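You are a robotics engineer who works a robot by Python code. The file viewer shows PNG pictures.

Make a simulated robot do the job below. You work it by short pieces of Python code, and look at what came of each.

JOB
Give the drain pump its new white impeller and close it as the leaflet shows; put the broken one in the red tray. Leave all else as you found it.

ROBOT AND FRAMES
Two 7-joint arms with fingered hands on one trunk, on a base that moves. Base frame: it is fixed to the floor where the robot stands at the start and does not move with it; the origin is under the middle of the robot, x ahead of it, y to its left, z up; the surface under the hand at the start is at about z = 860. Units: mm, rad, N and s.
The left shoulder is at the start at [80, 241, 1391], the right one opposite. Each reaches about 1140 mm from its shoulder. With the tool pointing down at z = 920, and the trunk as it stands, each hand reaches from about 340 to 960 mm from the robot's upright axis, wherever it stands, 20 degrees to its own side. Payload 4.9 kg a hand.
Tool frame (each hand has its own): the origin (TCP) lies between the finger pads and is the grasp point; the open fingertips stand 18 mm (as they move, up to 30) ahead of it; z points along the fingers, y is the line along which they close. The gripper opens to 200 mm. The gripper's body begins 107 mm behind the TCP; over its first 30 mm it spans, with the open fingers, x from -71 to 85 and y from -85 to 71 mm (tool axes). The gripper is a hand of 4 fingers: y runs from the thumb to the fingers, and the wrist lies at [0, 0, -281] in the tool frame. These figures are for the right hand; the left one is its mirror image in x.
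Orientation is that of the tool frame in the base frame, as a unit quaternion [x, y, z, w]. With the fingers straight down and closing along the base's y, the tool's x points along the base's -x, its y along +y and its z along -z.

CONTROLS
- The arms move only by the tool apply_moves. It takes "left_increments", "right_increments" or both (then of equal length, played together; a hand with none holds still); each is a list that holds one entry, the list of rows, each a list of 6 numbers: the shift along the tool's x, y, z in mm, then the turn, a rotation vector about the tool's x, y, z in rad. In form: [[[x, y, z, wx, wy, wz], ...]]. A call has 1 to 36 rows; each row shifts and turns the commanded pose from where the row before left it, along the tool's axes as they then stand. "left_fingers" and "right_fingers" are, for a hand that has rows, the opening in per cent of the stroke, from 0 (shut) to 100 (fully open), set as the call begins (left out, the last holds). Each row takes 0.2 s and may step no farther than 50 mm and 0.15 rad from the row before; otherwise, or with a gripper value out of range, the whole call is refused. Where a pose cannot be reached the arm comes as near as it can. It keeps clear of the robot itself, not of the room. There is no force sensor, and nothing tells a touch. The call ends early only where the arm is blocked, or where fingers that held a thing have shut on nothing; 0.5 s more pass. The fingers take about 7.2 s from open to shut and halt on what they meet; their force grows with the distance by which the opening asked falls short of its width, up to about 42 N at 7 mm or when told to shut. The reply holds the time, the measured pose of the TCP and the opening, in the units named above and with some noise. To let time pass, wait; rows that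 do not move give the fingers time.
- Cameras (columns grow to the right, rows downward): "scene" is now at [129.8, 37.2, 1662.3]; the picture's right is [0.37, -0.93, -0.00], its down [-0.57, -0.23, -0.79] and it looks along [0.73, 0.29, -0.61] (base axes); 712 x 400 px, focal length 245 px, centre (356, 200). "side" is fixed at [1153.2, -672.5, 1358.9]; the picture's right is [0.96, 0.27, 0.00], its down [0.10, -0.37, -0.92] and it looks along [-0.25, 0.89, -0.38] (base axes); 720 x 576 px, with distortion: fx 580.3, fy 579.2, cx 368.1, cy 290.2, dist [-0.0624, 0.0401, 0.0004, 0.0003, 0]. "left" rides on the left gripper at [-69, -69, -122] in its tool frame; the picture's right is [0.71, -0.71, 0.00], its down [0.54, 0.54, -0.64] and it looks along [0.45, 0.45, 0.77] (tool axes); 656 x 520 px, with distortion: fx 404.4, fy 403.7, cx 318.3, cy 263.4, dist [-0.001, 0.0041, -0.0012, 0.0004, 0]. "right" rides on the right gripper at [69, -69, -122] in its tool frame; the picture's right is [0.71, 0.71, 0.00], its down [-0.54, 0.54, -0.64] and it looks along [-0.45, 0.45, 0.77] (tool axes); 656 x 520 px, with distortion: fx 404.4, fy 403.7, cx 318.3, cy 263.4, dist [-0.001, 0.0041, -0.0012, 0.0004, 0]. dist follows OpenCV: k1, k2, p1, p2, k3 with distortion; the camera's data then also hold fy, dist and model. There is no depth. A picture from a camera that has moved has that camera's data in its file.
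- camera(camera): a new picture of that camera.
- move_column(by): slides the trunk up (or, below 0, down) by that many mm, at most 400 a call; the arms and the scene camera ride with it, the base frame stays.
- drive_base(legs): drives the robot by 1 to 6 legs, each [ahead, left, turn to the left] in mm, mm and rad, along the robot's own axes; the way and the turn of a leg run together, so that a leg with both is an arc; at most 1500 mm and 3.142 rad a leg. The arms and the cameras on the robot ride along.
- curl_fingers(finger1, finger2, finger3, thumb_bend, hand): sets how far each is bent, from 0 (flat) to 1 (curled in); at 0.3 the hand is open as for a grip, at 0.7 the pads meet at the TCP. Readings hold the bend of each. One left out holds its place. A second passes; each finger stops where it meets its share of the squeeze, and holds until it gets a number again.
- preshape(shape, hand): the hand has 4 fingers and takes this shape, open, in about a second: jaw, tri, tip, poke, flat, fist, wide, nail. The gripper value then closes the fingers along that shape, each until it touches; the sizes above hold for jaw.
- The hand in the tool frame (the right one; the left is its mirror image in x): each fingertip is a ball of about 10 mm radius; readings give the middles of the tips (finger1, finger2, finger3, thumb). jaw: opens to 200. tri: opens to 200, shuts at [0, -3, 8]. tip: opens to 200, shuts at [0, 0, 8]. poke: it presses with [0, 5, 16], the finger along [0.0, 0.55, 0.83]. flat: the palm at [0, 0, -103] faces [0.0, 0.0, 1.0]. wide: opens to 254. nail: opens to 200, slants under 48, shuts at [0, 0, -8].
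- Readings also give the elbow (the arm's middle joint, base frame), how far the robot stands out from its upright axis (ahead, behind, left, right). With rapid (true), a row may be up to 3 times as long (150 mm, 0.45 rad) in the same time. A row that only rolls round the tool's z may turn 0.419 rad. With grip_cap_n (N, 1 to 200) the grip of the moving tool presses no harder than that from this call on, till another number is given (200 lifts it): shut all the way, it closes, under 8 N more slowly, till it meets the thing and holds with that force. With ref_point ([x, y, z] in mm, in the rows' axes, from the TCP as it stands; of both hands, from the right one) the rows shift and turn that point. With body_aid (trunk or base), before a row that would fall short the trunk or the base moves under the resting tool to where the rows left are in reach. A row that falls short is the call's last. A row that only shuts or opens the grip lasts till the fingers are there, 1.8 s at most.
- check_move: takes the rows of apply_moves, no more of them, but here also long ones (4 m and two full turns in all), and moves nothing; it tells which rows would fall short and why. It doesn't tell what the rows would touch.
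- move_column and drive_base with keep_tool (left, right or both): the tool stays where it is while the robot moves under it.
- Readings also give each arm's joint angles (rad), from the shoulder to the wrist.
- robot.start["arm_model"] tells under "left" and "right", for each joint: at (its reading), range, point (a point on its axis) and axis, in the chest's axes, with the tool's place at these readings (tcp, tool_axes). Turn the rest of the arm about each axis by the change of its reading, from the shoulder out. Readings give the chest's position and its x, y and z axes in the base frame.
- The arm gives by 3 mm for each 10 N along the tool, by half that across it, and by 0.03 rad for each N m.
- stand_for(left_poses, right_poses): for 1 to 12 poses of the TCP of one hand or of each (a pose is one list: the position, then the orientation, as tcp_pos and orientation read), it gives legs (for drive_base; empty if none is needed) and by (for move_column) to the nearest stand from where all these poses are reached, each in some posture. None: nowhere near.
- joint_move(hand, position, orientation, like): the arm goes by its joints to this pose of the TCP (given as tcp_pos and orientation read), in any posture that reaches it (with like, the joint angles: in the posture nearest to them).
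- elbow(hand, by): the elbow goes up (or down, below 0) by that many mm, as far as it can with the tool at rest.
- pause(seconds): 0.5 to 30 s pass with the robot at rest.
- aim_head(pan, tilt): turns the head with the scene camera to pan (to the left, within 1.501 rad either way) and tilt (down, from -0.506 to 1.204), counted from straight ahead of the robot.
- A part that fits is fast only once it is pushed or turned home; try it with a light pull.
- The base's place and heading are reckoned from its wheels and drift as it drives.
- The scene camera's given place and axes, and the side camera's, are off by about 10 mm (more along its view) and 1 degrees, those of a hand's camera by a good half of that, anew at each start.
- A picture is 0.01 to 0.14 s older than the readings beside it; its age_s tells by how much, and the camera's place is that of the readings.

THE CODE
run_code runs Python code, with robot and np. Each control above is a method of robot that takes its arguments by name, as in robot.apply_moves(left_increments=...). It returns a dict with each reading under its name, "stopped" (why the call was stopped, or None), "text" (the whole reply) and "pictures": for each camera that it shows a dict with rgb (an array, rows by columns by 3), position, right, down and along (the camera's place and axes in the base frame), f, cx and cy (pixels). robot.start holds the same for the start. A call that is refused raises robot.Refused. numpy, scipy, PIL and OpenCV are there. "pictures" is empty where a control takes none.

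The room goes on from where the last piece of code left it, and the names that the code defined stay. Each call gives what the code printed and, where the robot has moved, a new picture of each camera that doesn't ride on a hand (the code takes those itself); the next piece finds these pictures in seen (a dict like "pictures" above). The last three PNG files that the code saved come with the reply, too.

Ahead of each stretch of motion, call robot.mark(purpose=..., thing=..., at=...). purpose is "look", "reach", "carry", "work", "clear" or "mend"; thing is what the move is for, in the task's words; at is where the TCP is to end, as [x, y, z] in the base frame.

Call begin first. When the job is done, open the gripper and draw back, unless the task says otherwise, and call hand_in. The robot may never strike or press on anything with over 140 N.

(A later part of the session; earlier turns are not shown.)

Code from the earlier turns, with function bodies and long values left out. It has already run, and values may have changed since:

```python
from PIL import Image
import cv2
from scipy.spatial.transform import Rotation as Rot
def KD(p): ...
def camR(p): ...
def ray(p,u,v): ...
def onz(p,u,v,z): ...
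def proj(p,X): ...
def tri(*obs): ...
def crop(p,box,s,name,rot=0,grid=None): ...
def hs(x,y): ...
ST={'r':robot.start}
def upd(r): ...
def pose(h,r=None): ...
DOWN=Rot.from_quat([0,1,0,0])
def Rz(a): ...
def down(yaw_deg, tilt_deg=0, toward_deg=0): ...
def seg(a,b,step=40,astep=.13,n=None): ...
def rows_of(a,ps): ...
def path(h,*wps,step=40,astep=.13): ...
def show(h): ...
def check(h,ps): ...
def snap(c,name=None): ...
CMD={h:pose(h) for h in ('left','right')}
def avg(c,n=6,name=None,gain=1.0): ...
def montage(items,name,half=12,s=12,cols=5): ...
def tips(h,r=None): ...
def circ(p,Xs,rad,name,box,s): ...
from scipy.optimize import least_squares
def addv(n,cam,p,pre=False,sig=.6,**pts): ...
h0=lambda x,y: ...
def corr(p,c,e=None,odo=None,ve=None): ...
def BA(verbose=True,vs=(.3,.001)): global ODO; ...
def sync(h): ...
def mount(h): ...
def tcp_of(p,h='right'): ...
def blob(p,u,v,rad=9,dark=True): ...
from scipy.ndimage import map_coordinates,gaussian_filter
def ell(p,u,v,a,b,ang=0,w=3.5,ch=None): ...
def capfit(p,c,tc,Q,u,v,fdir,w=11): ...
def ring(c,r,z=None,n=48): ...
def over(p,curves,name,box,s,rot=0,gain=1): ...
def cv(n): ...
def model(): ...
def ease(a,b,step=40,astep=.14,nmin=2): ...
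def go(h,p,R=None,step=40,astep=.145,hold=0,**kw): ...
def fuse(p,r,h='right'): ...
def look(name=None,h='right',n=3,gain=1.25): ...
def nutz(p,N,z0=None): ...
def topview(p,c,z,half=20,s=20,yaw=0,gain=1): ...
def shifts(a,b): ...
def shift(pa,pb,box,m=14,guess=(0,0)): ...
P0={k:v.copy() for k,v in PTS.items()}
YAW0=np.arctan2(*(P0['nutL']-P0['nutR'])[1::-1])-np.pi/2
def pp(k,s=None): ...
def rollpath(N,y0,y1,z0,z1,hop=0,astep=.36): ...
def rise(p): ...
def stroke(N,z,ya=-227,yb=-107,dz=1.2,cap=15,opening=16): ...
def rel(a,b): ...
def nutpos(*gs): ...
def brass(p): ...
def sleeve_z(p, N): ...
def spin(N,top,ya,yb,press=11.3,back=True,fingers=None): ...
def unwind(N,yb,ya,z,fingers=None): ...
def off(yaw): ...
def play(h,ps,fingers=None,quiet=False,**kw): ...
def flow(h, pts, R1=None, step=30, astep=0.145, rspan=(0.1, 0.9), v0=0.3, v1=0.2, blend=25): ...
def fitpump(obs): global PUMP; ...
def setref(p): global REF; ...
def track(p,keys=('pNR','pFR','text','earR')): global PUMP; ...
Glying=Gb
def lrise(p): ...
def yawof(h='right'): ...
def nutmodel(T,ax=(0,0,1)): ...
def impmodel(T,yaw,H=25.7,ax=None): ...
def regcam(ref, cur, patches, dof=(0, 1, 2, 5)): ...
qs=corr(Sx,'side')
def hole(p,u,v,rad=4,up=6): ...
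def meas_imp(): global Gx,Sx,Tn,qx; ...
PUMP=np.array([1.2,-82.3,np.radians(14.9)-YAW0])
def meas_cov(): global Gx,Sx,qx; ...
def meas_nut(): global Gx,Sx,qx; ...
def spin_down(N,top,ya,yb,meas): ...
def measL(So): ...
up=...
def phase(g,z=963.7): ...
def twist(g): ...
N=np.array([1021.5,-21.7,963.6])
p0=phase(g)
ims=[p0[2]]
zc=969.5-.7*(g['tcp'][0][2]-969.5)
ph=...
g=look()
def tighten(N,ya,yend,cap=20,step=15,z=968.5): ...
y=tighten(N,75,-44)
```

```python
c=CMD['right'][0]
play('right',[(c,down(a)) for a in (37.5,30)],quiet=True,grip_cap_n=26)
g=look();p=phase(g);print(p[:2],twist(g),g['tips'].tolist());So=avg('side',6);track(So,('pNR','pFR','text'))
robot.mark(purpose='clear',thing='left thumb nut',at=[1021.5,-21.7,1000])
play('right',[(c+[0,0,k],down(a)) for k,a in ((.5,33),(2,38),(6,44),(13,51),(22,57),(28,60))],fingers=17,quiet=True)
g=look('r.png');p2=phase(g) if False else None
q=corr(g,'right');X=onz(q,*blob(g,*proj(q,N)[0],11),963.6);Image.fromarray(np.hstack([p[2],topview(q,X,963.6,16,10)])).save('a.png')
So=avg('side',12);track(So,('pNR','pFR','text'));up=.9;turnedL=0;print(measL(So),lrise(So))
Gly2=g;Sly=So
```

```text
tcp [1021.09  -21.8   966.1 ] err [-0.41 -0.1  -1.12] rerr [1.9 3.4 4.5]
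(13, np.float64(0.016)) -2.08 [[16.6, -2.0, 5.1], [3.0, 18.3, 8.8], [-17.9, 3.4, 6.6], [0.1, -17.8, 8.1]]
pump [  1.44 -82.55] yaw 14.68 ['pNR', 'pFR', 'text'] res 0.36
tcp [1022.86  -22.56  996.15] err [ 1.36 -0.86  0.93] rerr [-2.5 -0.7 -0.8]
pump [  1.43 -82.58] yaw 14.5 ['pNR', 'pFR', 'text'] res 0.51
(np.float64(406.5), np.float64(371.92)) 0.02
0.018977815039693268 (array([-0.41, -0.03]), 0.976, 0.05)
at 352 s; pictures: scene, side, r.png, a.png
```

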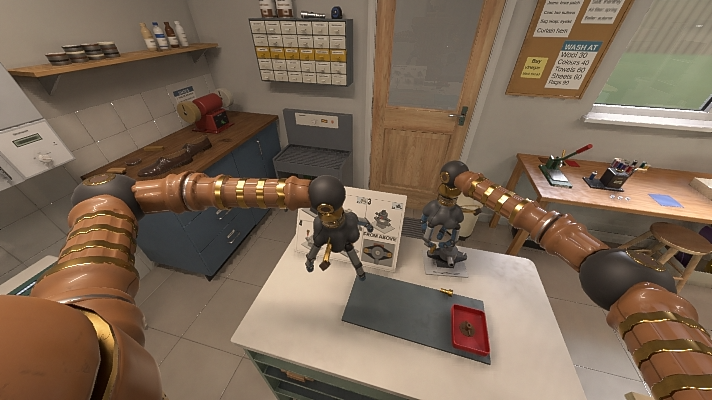

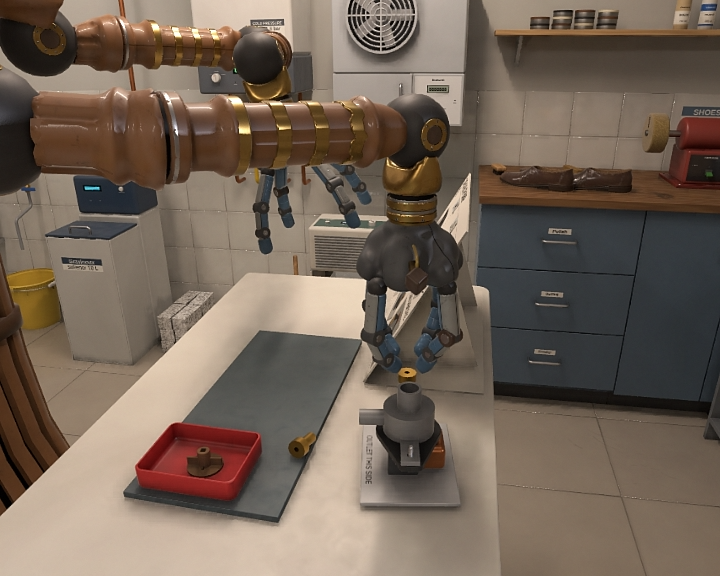

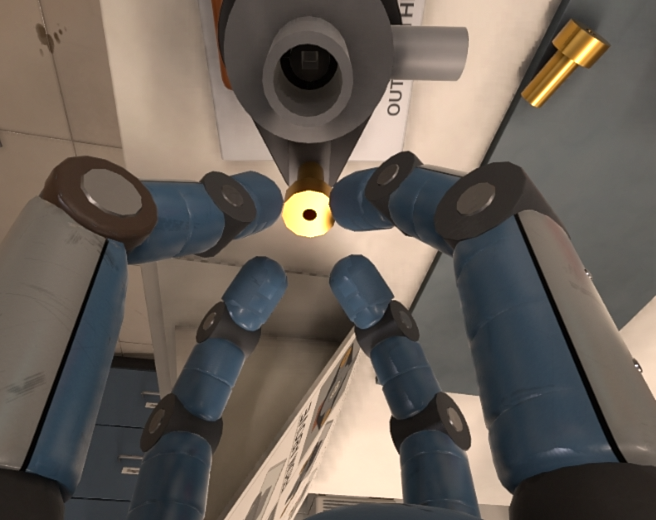

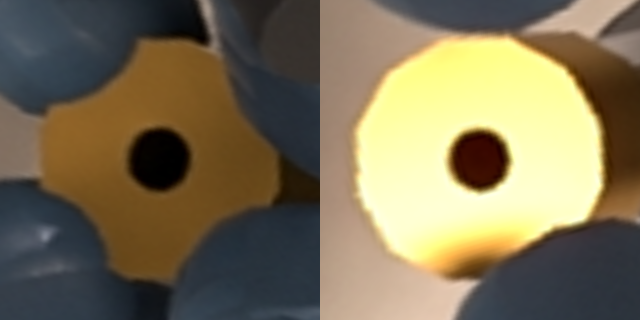

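```python
robot.mark(purpose='work',thing='left thumb nut',at=[1021.5,-21.7,967])
play('right',ease(CMD['right'],(np.array([N[0],N[1],967.]),down(75)),10),fingers=15.5,quiet=True)
y=tighten(N,75,30,cap=28,z=967.5)
```

```text
tcp [1022.28  -24.07  965.92] err [ 0.78 -2.37 -1.08] rerr [ 0.9  1.4 -1.8]
(28, np.float64(0.041))
pump [  1.22 -82.6 ] yaw 14.23 ['pNR', 'pFR', 'text'] res 0.22
tcp [1022.94  -21.65  966.55] err [ 1.44  0.05 -0.71] rerr [0.6 2.1 4.7]
pump [  1.19 -82.5 ] yaw 14.59 ['pNR', 'pFR', 'text'] res 0.34
60 (15, np.float64(0.06)) lag 2 twist -2.3 [[17.1, -2.5, 6.6], [3.0, 18.4, 6.5], [-19.4, 3.4, 8.1], [-0.3, -16.8, 8.0]]
tcp [1021.93  -24.11  967.44] err [ 0.43 -2.41  0.18] rerr [ 2.   0.7 -0.2]
Traceback (most recent call last):
  File "code86", line 4, in <module>
    y=tighten(N,75,30,cap=28,z=967.5)
  File "code84", line 13, in tighten
    g=look();p=phase(g);So=avg('side',4);track(So,('pNR','pFR','text'));lag=(p[0]-(ph+yn-y)+7)%30-7;tot+=lag;print(yn,p[:2],'lag',lag,'twist',twist(g),g['tips'].tolist());ims.append(p[2]);y=yn;ph=p[0]
                                         ~~~~~^^^^^^^^^^^^^^^^^^^^^^^^^
  File "code42", line 27, in track
    s=least_squares(f,PUMP,x_scale=[1,1,.01]);PUMP=s.x
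  File "code42", line 26, in <lambda>
    f=lambda s:np.r_[np.concatenate([proj(q,pp(k,s))[0]-proj(q,pp(k,s0))[0]-d for k,d in ob.items()]),(s-last)*[.03,.03,3]]
                     ~~~~~~~~~~~~~~^^^^^^^^^^^^^^^^^^^^^^^^^^^^^^^^^^^^^^^^^^^^^^^^^^^^^^^^^^^^^^^^^^
ValueError: need at least one array to concatenate
at 359 s; pictures: scene, side
```

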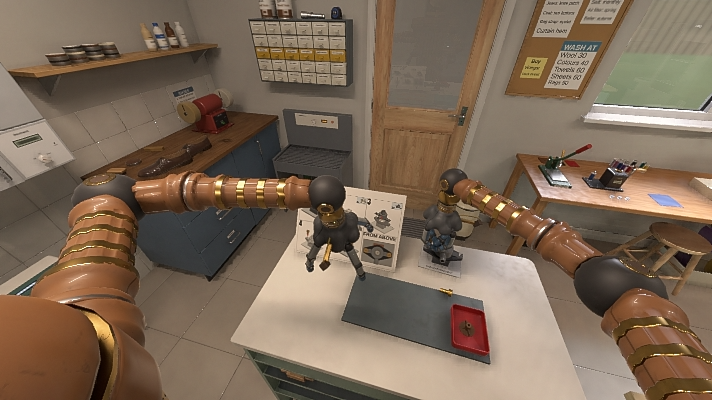

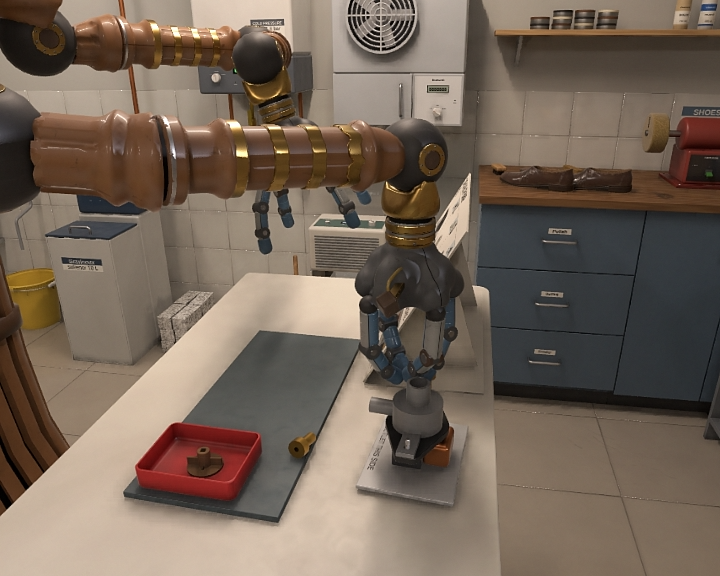

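```python
g=look('r.png');print(g['tips'],ST['r']['right_gripper_width']);So=avg('side',8)
crop(So,(340,330,490,520),6,'a.png',grid=10)
```

```text
tcp [1022.25  -26.22  968.79] err [ 0.75 -4.52  1.53] rerr [ 1.9 -2.  -8.4]
[[  1.8  12.   -3.3]
 [-12.1   8.2   1.1]
 [ -8.6 -15.8   2. ]
 [ -0.1  -1.6  -0.6]] 17.0
at 359 s; pictures: r.png, a.png
```

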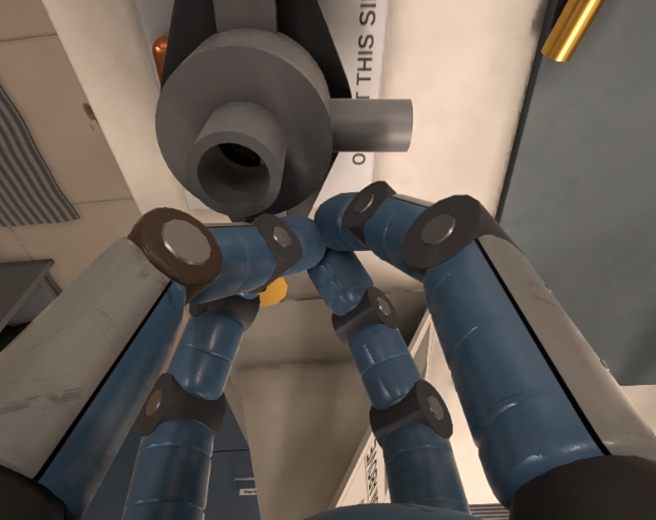

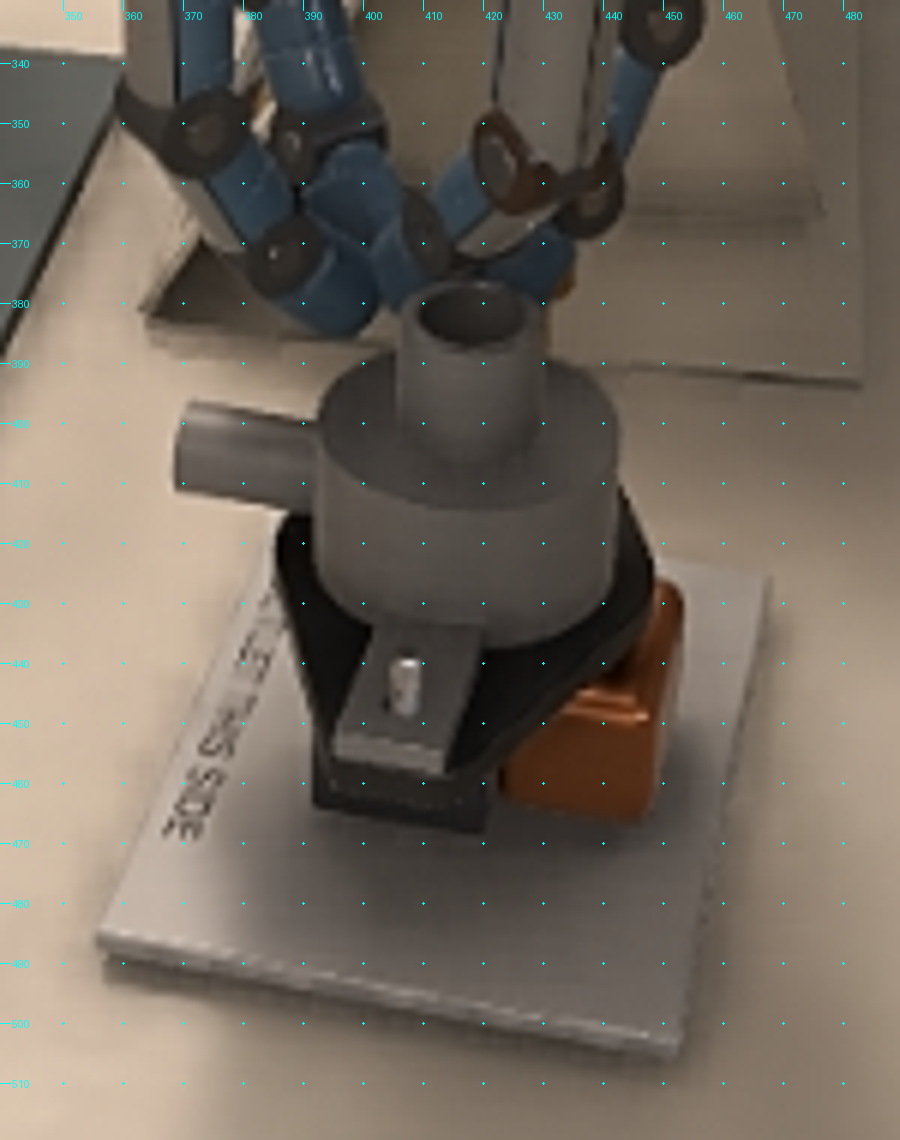

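```python
robot.mark(purpose='mend',thing='left thumb nut',at=[1021,-22,1005])
c=CMD['right'][0];R=CMD['right'][1]
try: play('right',[(c+[0,0,k],R) for k in (4,12,22,30)],fingers=5,grip_cap_n=10,quiet=True)
except RuntimeError: pass
c=CMD['right'][0]
play('right',seg(CMD['right'],(np.array([1021,-22,1005.]),down(45)),n=4),fingers=20)
g=look('r.png');print(g['tips']);So=avg('side',10)
crop(So,(340,330,490,520),6,'a.png',grid=10)
```

```text
right t 362.0 pos [1021.5  -24.  1004.6] err [ 0.5 -2.  -0.4] rerr [-0.001  0.002 -0.003] w 41.0 q [0.23, 1.386, -1.508, 1.068, 1.375, -1.532, -1.518]
tcp [1021.77  -23.5  1004.2 ] err [ 0.77 -1.5  -0.8 ] rerr [ 0.3  1.3 -1.6]
[[ 29.3   0.7   7.7]
 [  0.1  30.2   7.9]
 [-30.9   0.    8.3]
 [  0.3 -29.3   8. ]]
at 362 s; pictures: scene, side, r.png, a.png
```

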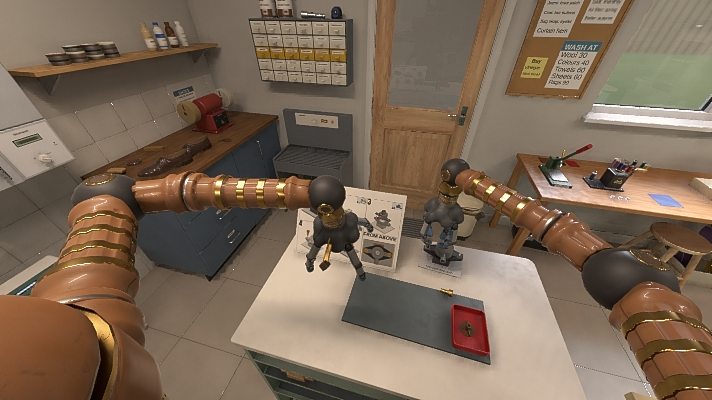

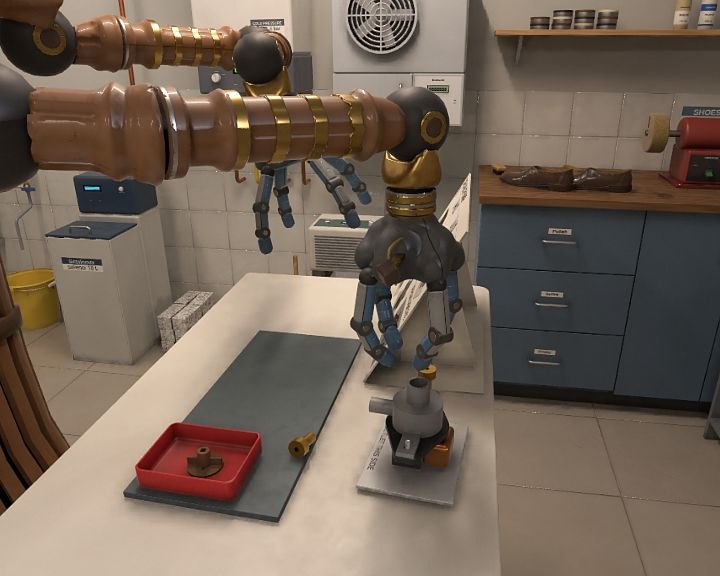

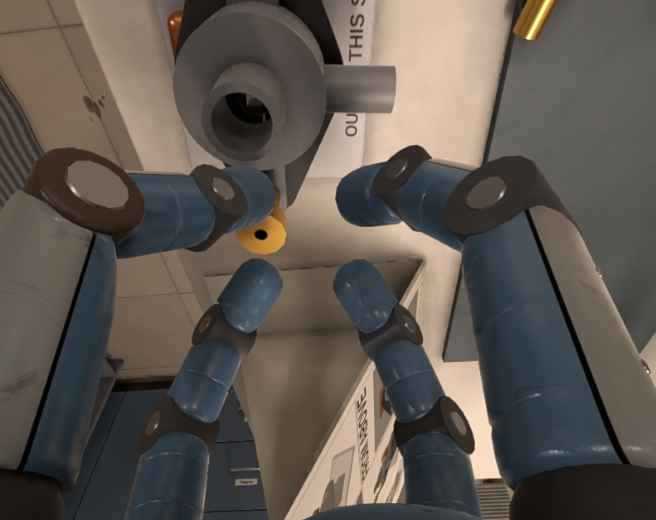

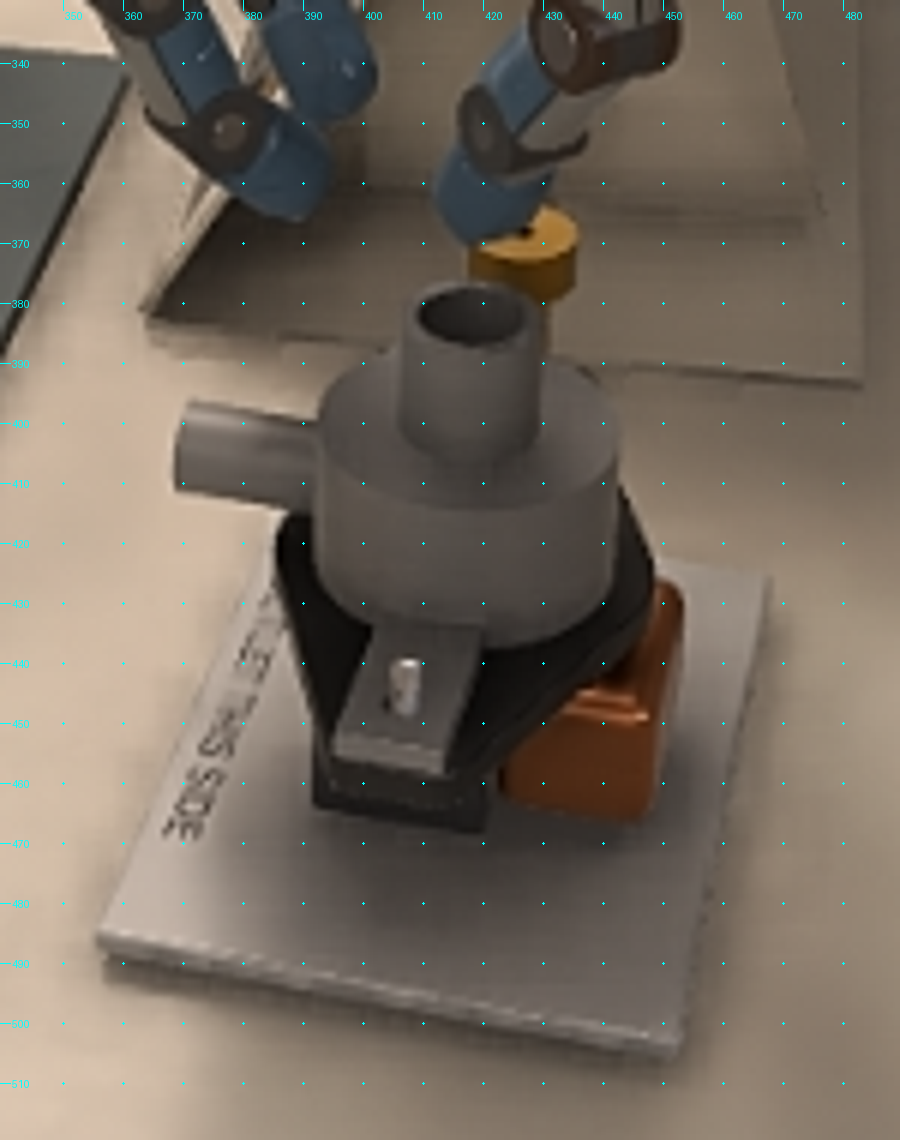

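```python
Gp=g;Sp2=So;q=corr(g,'right');PUMP=np.array([8,-69,np.radians(-1.5)-YAW0])
b=blob(g,261,234,11)
P0['studR']=np.r_[P0['nutR'][:2],935.7]
fitpump([(q,'nutL',b,1.2),(qs,'pFR',(452.7,502.5),.6),(qs,'pNR',(355.3,484.7),.6),(qs,'inlet',(418.4,381.9),.5),(q,'pNL',(361,177),3),(qs,'studR',(407.2,440.2),.5)])
setref(So);print(pp('nutL'),pp('studR'),pp('inlet'))
X=onz(q,*b,963.6);Image.fromarray(topview(q,X,963.6,16,20,YAW0+PUMP[2])).save('a.png')
# the lying nut
H=867.9+12
q1=corr(Gly2,'right');q2_=corr(Glying,'right');qs3=corr(Sp2,'side')
TL=onz(qs3,*hole(Sp2,295.8,449),H);print(TL)
ims=[topview(qq,[897,-95],H,35,8) for qq in (q1,q2_)]
Image.fromarray(np.hstack(ims)).save('b.png')
```

```text
pump [ 10.59 -68.66] yaw 0.17 [ 0.4  0.2 -1.4  1.8  0.5  1.5  0.1  0.7 -0.1 -0.5  1.  -3.3]
[1045.519   -5.715  963.578] [1045.872 -125.023  935.7  ] [1045.729  -65.332  977.588]
[ 896.187 -113.214  879.9  ]
at 362 s; pictures: a.png, b.png
```

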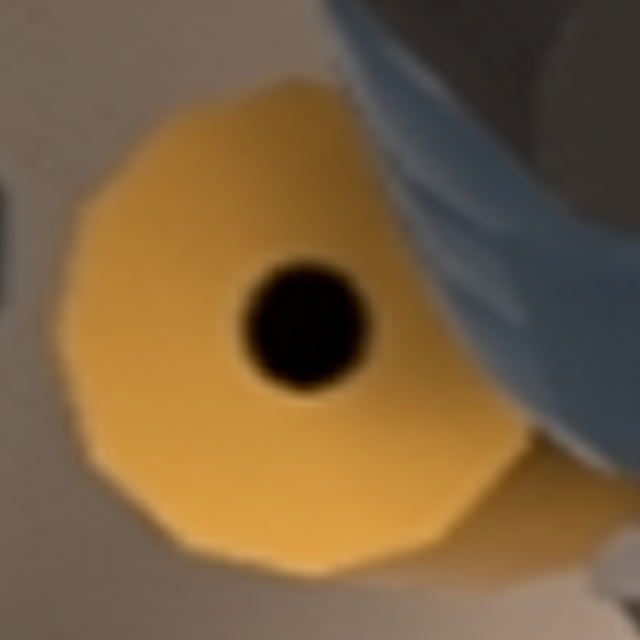

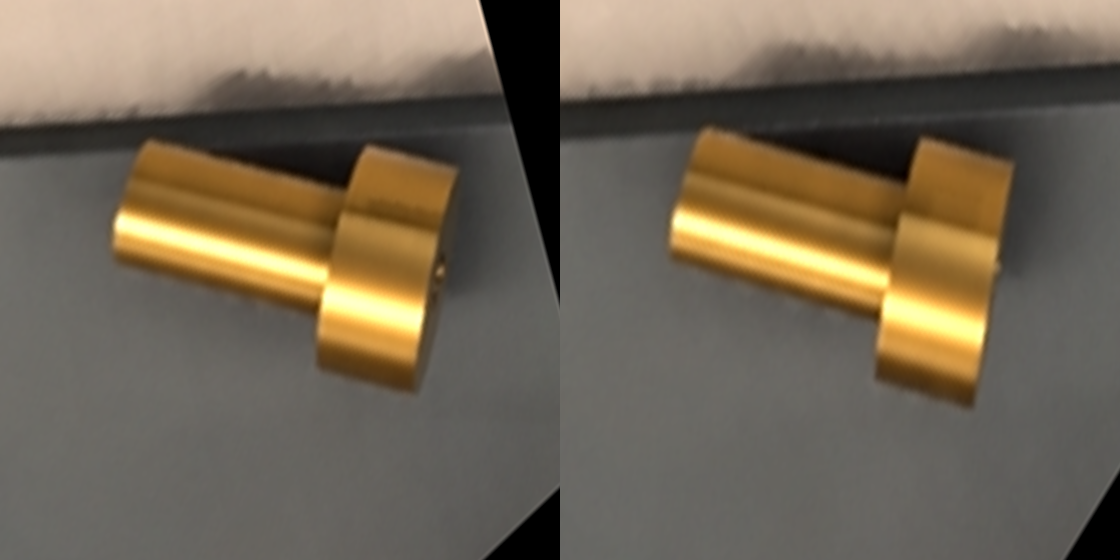

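```python
def nut_sil(p,T,ax,box,s=4):
    C=nutmodel(T,ax);ax=np.array(ax)/np.linalg.norm(ax);M=np.zeros(((box[3]-box[1])*s,(box[2]-box[0])*s),np.uint8)
    for A in (np.r_[C[0],C[0]-13.5*ax],np.r_[C[2],C[2]+27*ax]):
        uv=(proj(p,A)+.5-box[:2])*s-.5;cv2.fillConvexPoly(M,cv2.convexHull((uv*16).astype(np.int32)),255,cv2.LINE_AA,4)
    return gaussian_filter(cv2.resize(M.astype(np.float32)/255,None,fx=1/s,fy=1/s,interpolation=cv2.INTER_AREA),.8)
def bmask(p,box,lo=.2,hi=.42): return gaussian_filter(np.clip((brass(p)[box[1]:box[3],box[0]:box[2]]-lo)/(hi-lo),0,1),.6)
def axv(az,el): return np.array([np.cos(el)*np.cos(az),np.cos(el)*np.sin(az),np.sin(el)])
VW=[(qs3,(280,424,324,464)),(q1,(512,10,618,116)),(q2_,(512,98,622,188))];MS=[bmask(p,b) for p,b in VW]
def f(x):
    res=[]
    for i,((p,b),m) in enumerate(zip(VW,MS)):
        T=x[:3]+(0 if i==0 else np.r_[x[3+2*i:5+2*i],0]);res.append((nut_sil(p,T,axv(x[3],x[4]),b)-m).ravel()*(1 if i==0 else .5))
    return np.r_[np.concatenate(res),x[5:]*.5,(x[2]-880.5)*.3]
x0=np.array([896.3,-113.5,880,np.radians(-104),0,0,0,0,0]);st=np.diag([.2,.2,.2,.008,.008,.2,.2,.2,.2])
s=least_squares(f,x0,jac=lambda x:np.array([(f(x+e)-f(x-e))/(2*e.sum()) for e in st]).T,x_scale=np.diag(st));xl=s.x;print(xl[:3],np.degrees(xl[3:5]),xl[5:],s.cost)
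TL,AXL=xl[:3],axv(*xl[3:5])
Image.fromarray(np.hstack([over(qs3,nutmodel(TL,AXL),None,(280,420,324,464),15),over(q1,nutmodel(TL,AXL),None,(510,8,620,118),6)])).save('a.png')
```

```text
[ 896.407 -113.565  879.045] [-100.834    6.502] [ 0.287 -0.978  0.216 -0.473] 76.93993225015568
at 362 s; pictures: a.png
```

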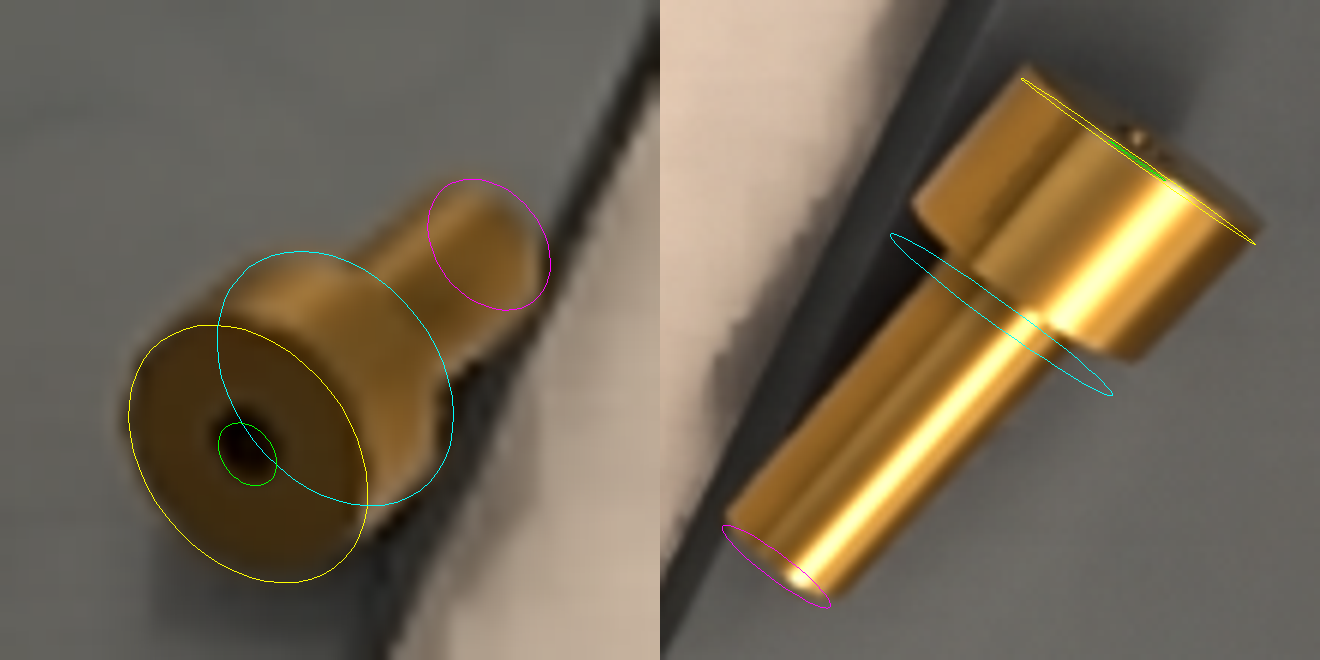

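```python
def nutmodel(T,ax=(0,0,1)):
    ax=np.array(ax,float);ax/=np.linalg.norm(ax);e1=np.cross(ax,[.6,.1,.8]);e1/=np.linalg.norm(e1);e2=np.cross(ax,e1);t=np.linspace(0,2*np.pi,49)[:,None]
    return [T-s*ax+r*(e1*np.cos(t)+e2*np.sin(t)) for s,r in ((0,12.3),(12.3,12.3),(40,6.5),(0,3.2))]
def nut_sil(p,T,ax,box,s=4):
    C=nutmodel(T,ax);ax=np.array(ax)/np.linalg.norm(ax);M=np.zeros(((box[3]-box[1])*s,(box[2]-box[0])*s),np.uint8)
    for A in (np.r_[C[0],C[1]],np.r_[C[2],C[2]+28*ax]):
        uv=(proj(p,A)+.5-box[:2])*s-.5;cv2.fillConvexPoly(M,cv2.convexHull((uv*16).astype(np.int32)),255,cv2.LINE_AA,4)
    return gaussian_filter(cv2.resize(M.astype(np.float32)/255,None,fx=1/s,fy=1/s,interpolation=cv2.INTER_AREA),.8)
TL=onz(qs3,*hole(Sp2,295.8,449),882.2);BL=onz(qs3,310.6,436.3,874.2);print(TL,BL,np.linalg.norm(TL-BL),onz(q1,589.2,30.3,882.2),onz(q1,529.8,100,874.2))
AXL=(TL-BL)/np.linalg.norm(TL-BL);print(np.degrees(np.arctan2(AXL[1],AXL[0])))
Image.fromarray(np.hstack([over(qs3,nutmodel(TL,AXL),None,(280,420,324,464),15),over(q1,nutmodel(TL,AXL),None,(510,8,620,118),6)])).save('a.png')
AM=robot.start['arm_model']['right']
def fk(qv):
    Rm=np.eye(3);t=np.zeros(3);pts=[]
    for a,p0,q0,qq in zip(AM['axis'],AM['point'],AM['at'],qv):
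        pts.append(Rm@np.array(p0)+t);Rj=Rot.from_rotvec(np.array(a)/np.linalg.norm(a)*(qq-q0)).as_matrix();t=t+Rm@(np.array(p0)-Rj@np.array(p0));Rm=Rm@Rj
    C=np.array(ST['r']['chest axes']).T;o=np.array(ST['r']['chest position'])
    return o+C@(Rm@np.array(AM['tcp'])+t),Rot.from_matrix(C@Rm@np.array(AM['tool_axes']).T),[o+C@p for p in pts]
q0=np.array(ST['r']['right_joint angles']);print(fk(q0)[0],pose('right')[0],(fk(q0)[1]*pose('right')[1].inv()).as_rotvec())
def ik(qv,b):
    qv=qv.copy()
    for _ in range(8):
        p,R,_=fk(qv);e=np.r_[(b[0]-p)/300,(b[1]*R.inv()).as_rotvec()]
        J=np.array([np.r_[(fk(qv+d)[0]-p)/300,(fk(qv+d)[1]*R.inv()).as_rotvec()]/1e-4 for d in np.eye(7)*1e-4]).T
        qv+=J.T@np.linalg.solve(J@J.T+1e-4*np.eye(6),e)
    return qv
Rpick=down(32,9.5,-103);Ppick=np.array([897.8,-108,888.5])
def reor(psi,roll1,n=34):
    out=[]
    for s in np.linspace(0,1,n+1)[1:]:
        y=32+(roll1-32)*s;t=np.clip((s-.15)/.85,0,1)
        out.append((np.array([880+60*t,-100-10*t,950+50*min(1,s*1.5)]),Rot.from_rotvec((down(0,88*t,psi)*DOWN.inv()).as_rotvec()+(down(0,9.5*max(0,1-s*4),-103)*DOWN.inv()).as_rotvec())*down(y)))
    return out
for psi,roll1 in [(45,-180),(45,180)]:
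    qv=q0
    for b in seg(CMD['right'],(Ppick,Rpick)): qv=ik(qv,b)
    print('pick',qv.round(2))
    for i,b in enumerate(reor(psi,roll1)):
        qv=ik(qv,b)
        if i%4==1: print(i,qv.round(2),fk(qv)[2][3].round(),fk(qv)[2][5].round())
    for b2 in seg(b,(np.array([1040,-131,975.]),b[1])): qv=ik(qv,b2)
    print('end',qv.round(2),b[1].apply([69,-69,-122]).round())
```

```text
[ 897.409 -115.898  882.2  ] [902.13  -75.702 874.2  ] 41.255630357216724 [ 899.498 -115.179  882.2  ] [903.831 -75.554 874.2  ]
-96.69883005107295
[1016.829  -23.904 1009.561] [1021.5  -24.  1004.6] [ 0.    -0.007  0.   ]
pick [ 0.46  1.25 -1.7   1.45  1.21 -1.56 -1.09]
1 [ 0.51  1.28 -1.62  1.59  1.25 -1.65 -0.81] [ 665. -414. 1264.] [ 888.  -65. 1233.]
5 [ 0.59  1.22 -1.56  1.67  1.2  -1.61 -0.41] [ 644. -440. 1241.] [ 875.  -96. 1244.]
9 [ 0.74  1.1  -1.5   1.82  1.06 -1.49 -0.03] [ 592. -482. 1191.] [ 839. -153. 1243.]
13 [ 0.87  0.94 -1.45  1.92  0.93 -1.4   0.31] [ 538. -493. 1133.] [ 808. -193. 1231.]
17 [ 0.98  0.74 -1.39  1.98  0.84 -1.3   0.59] [ 476. -475. 1069.] [ 781. -230. 1207.]
21 [ 1.08  0.53 -1.33  2.    0.82 -1.18  0.79] [ 417. -430. 1012.] [ 760. -261. 1173.]
25 [ 1.16  0.32 -1.26  1.96  0.9  -1.06  0.94] [ 369. -368.  973.] [ 746. -285. 1125.]
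29 [ 1.2   0.18 -1.19  1.89  1.1  -0.95  1.05] [ 341. -316.  955.] [ 739. -301. 1069.]
33 [ 1.19  0.12 -1.14  1.77  1.41 -0.85  1.14] [ 331. -293.  950.] [ 742. -308. 1010.]
end [ 0.88  0.43 -1.05  1.42  1.79 -0.64  0.95] [-84. -84. 102.]
pick [ 0.46  1.25 -1.7   1.45  1.21 -1.56 -1.09]
1 [ 0.5   1.31 -1.65  1.59  1.28 -1.62 -1.17] [ 668. -415. 1275.] [ 888.  -65. 1233.]
5 [ 0.58  1.31 -1.65  1.67  1.28 -1.52 -1.48] [ 654. -445. 1276.] [ 875.  -96. 1244.]
9 [ 0.74  1.28 -1.66  1.82  1.19 -1.31 -1.79] [ 613. -500. 1262.] [ 839. -153. 1243.]
13 [ 0.86  1.26 -1.7   1.92  1.09 -1.1  -2.08] [ 577. -538. 1250.] [ 808. -194. 1231.]
17 [ 0.97  1.24 -1.76  1.98  0.98 -0.87 -2.37] [ 540. -566. 1239.] [ 781. -230. 1207.]
21 [ 1.06  1.22 -1.84  2.    0.84 -0.61 -2.64] [ 507. -586. 1228.] [ 760. -261. 1173.]
25 [ 1.13  1.17 -1.92  1.96  0.64 -0.35 -2.85] [ 478. -592. 1204.] [ 746. -285. 1125.]
29 [ 1.19  1.05 -1.95  1.89  0.39 -0.11 -3.05] [ 446. -581. 1156.] [ 739. -301. 1069.]
33 [ 1.25  0.88 -1.93  1.77  0.16  0.13 -3.28] [ 414. -547. 1096.] [ 742. -308. 1010.]
end [ 1.    0.93 -1.79  1.42  0.2   0.31 -3.22] [-84. -84. 102.]
at 362 s; pictures: a.png
```

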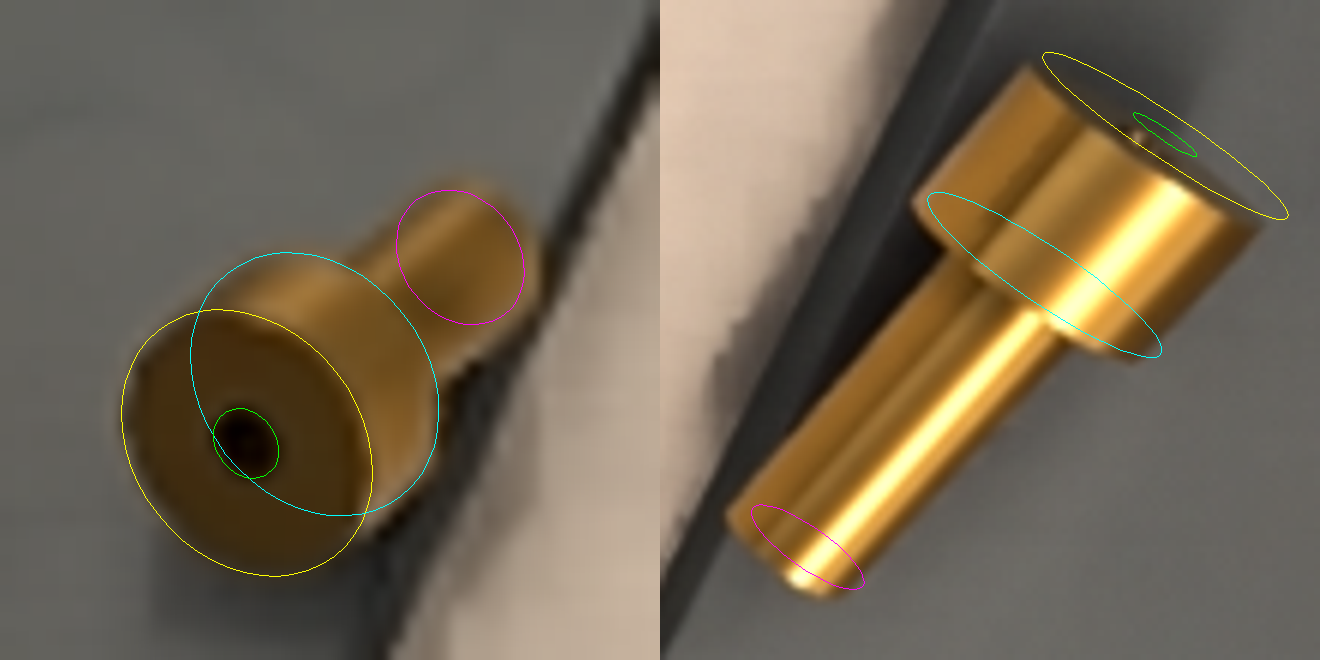

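```python
import inspect
S=avg('side',10);Sc=avg('scene',10)
Image.fromarray(S['rgb']).save('a.png')
Image.fromarray(Sc['rgb']).resize((1424,800),Image.BICUBIC).save('b.png')
g=look()
Image.fromarray(g['rgb']).save('c.png')
```

```text
tcp [1021.77  -23.5  1004.2 ] err [ 0.77 -1.5  -0.8 ] rerr [ 0.3  1.3 -1.6]
at 362 s; pictures: a.png, b.png, c.png
```

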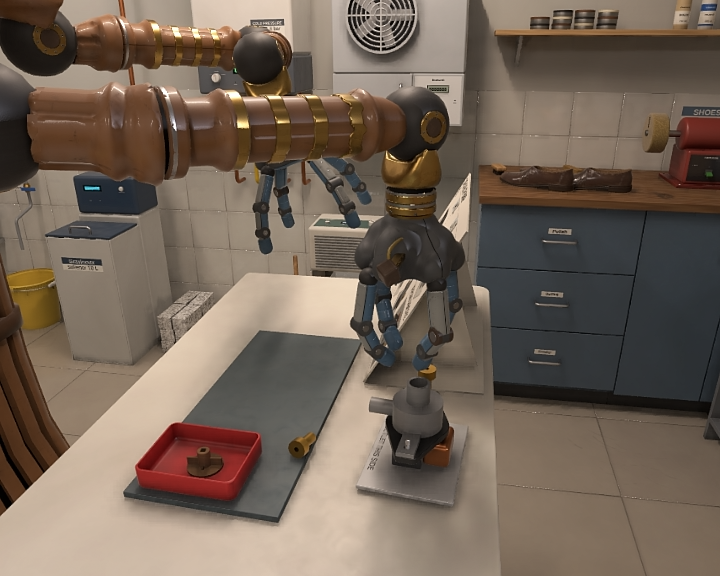

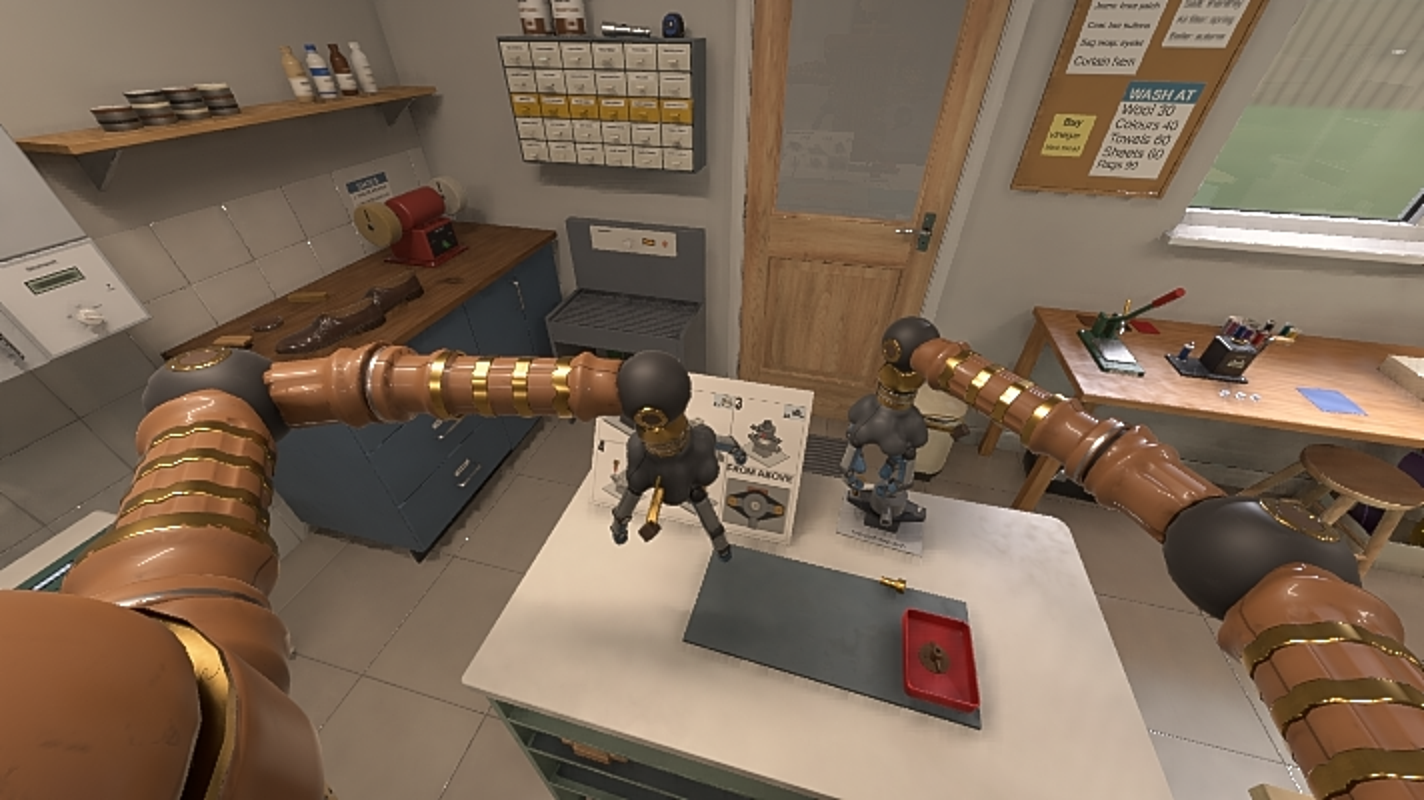

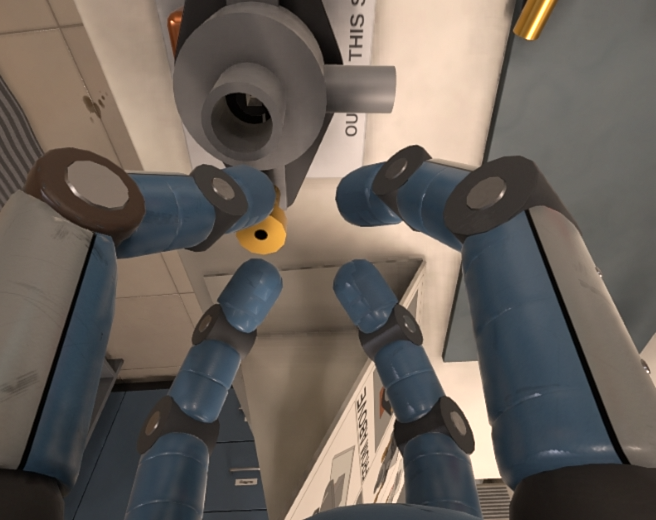

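```python
crop(S,(280,422,326,468),18,'a.png',grid=10)
crop(Sc,(432,280,462,304),26,'b.png',grid=10)
print(ST['r']['text'])
```

```text
time_s: 362.0
left_tcp_pos: [797.2, 254.5, 1085.3]
left_orientation: [0.88, 0.449, 0.149, 0.049]
left_gripper_width: 199.9
left_shape: jaw
left_bend: [0.3, 0.3, 0.3, 0.3]
left_fingertips: [[-109.4, -0.2, 8.1], [0.0, 109.8, 7.6], [110.1, 0.5, 7.4], [0.2, -109.8, 8.7]]
left_joint angles: [1.073, 1.527, -1.642, 2.281, 1.176, -1.48, 0.602]
left_elbow: [518.6, 613.0, 1366.0]
right_tcp_pos: [1021.5, -24.0, 1004.6]
right_orientation: [-0.381, 0.924, 0.0, -0.001]
right_gripper_width: 41.0
right_shape: jaw
right_bend: [0.62, 0.62, 0.62, 0.62]
right_fingertips: [[29.3, 0.7, 7.7], [0.1, 30.2, 7.9], [-30.9, 0.0, 8.3], [0.3, -29.3, 8.0]]
right_joint angles: [0.23, 1.386, -1.508, 1.068, 1.375, -1.532, -1.518]
right_elbow: [707.2, -304.9, 1312.8]
right joints allow a turn about the tool's z of: [4.538, -1.396]
trunk travel left (down, up): [-409.0, 431.0]
robot x, y, heading: [193.3, -2.6, 0.004]
stands out: [904.0, 300.0, 688.0, 382.0]
chest position: [197.6, -0.2, 1392.0]
chest axes: [[1.0, -0.0007, -0.0052], [0.0007, 1.0, -0.0013], [0.0052, 0.0013, 1.0]]
head pan, tilt: [0.38, 0.654]
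at 362 s; pictures: a.png, b.png
```

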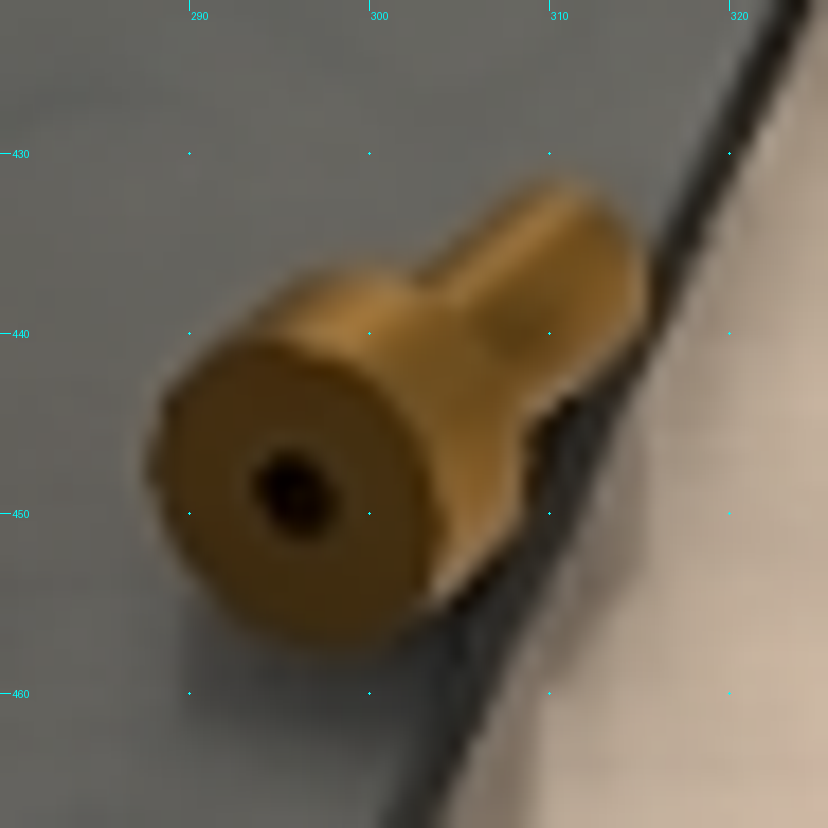

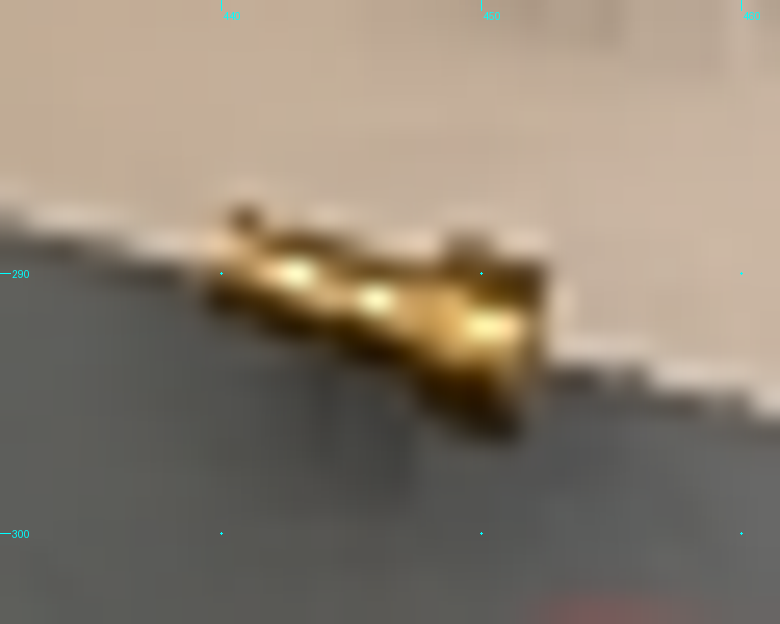

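```python
qS=corr(S,'side');qg=corr(g,'right')
bS=np.array([280,422,326,468]);bG=np.array([500,0,570,50])
from PIL import ImageDraw
mS=bmask(S,bS);mG=bmask(g,bG,.22,.4)
h=hole(S,296,449,4);print(h)
def f(s):
    T=s[:3];ax=axv(s[3],s[4])
    return np.r_[(nut_sil(qS,T,ax,bS)-mS).ravel(),.5*(nut_sil(qg,T,ax,bG)-mG).ravel(),3*(proj(qS,T)[0]-h)]
st=np.array([.3,.3,.3,.01,.01])
for el in (0,.2):
    s=least_squares(f,[897,-114,880,np.radians(-103),el],x_scale=st,jac=lambda s:np.array([(f(s+e)-f(s-e))/(2*e.sum()) for e in np.diag(st)]).T)
    print(s.x[:3].round(2),np.degrees(s.x[3:]).round(1),s.cost)
T=s.x[:3];ax=axv(*s.x[3:])
over(qS,nutmodel(T,ax),'a.png',tuple(bS),18)
over(qg,nutmodel(T,ax),'b.png',tuple(bG),12)
print(T-40*ax)
```

```text
(np.float64(295.91), np.float64(449.08))
[ 897.38 -115.01  881.49] [-99.2  10.4] 21.296049219360558
[ 897.36 -114.99  881.47] [-99.2  10.4] 21.310095945856357
[903.638 -76.159 874.227]
at 362 s; pictures: a.png, b.png
```

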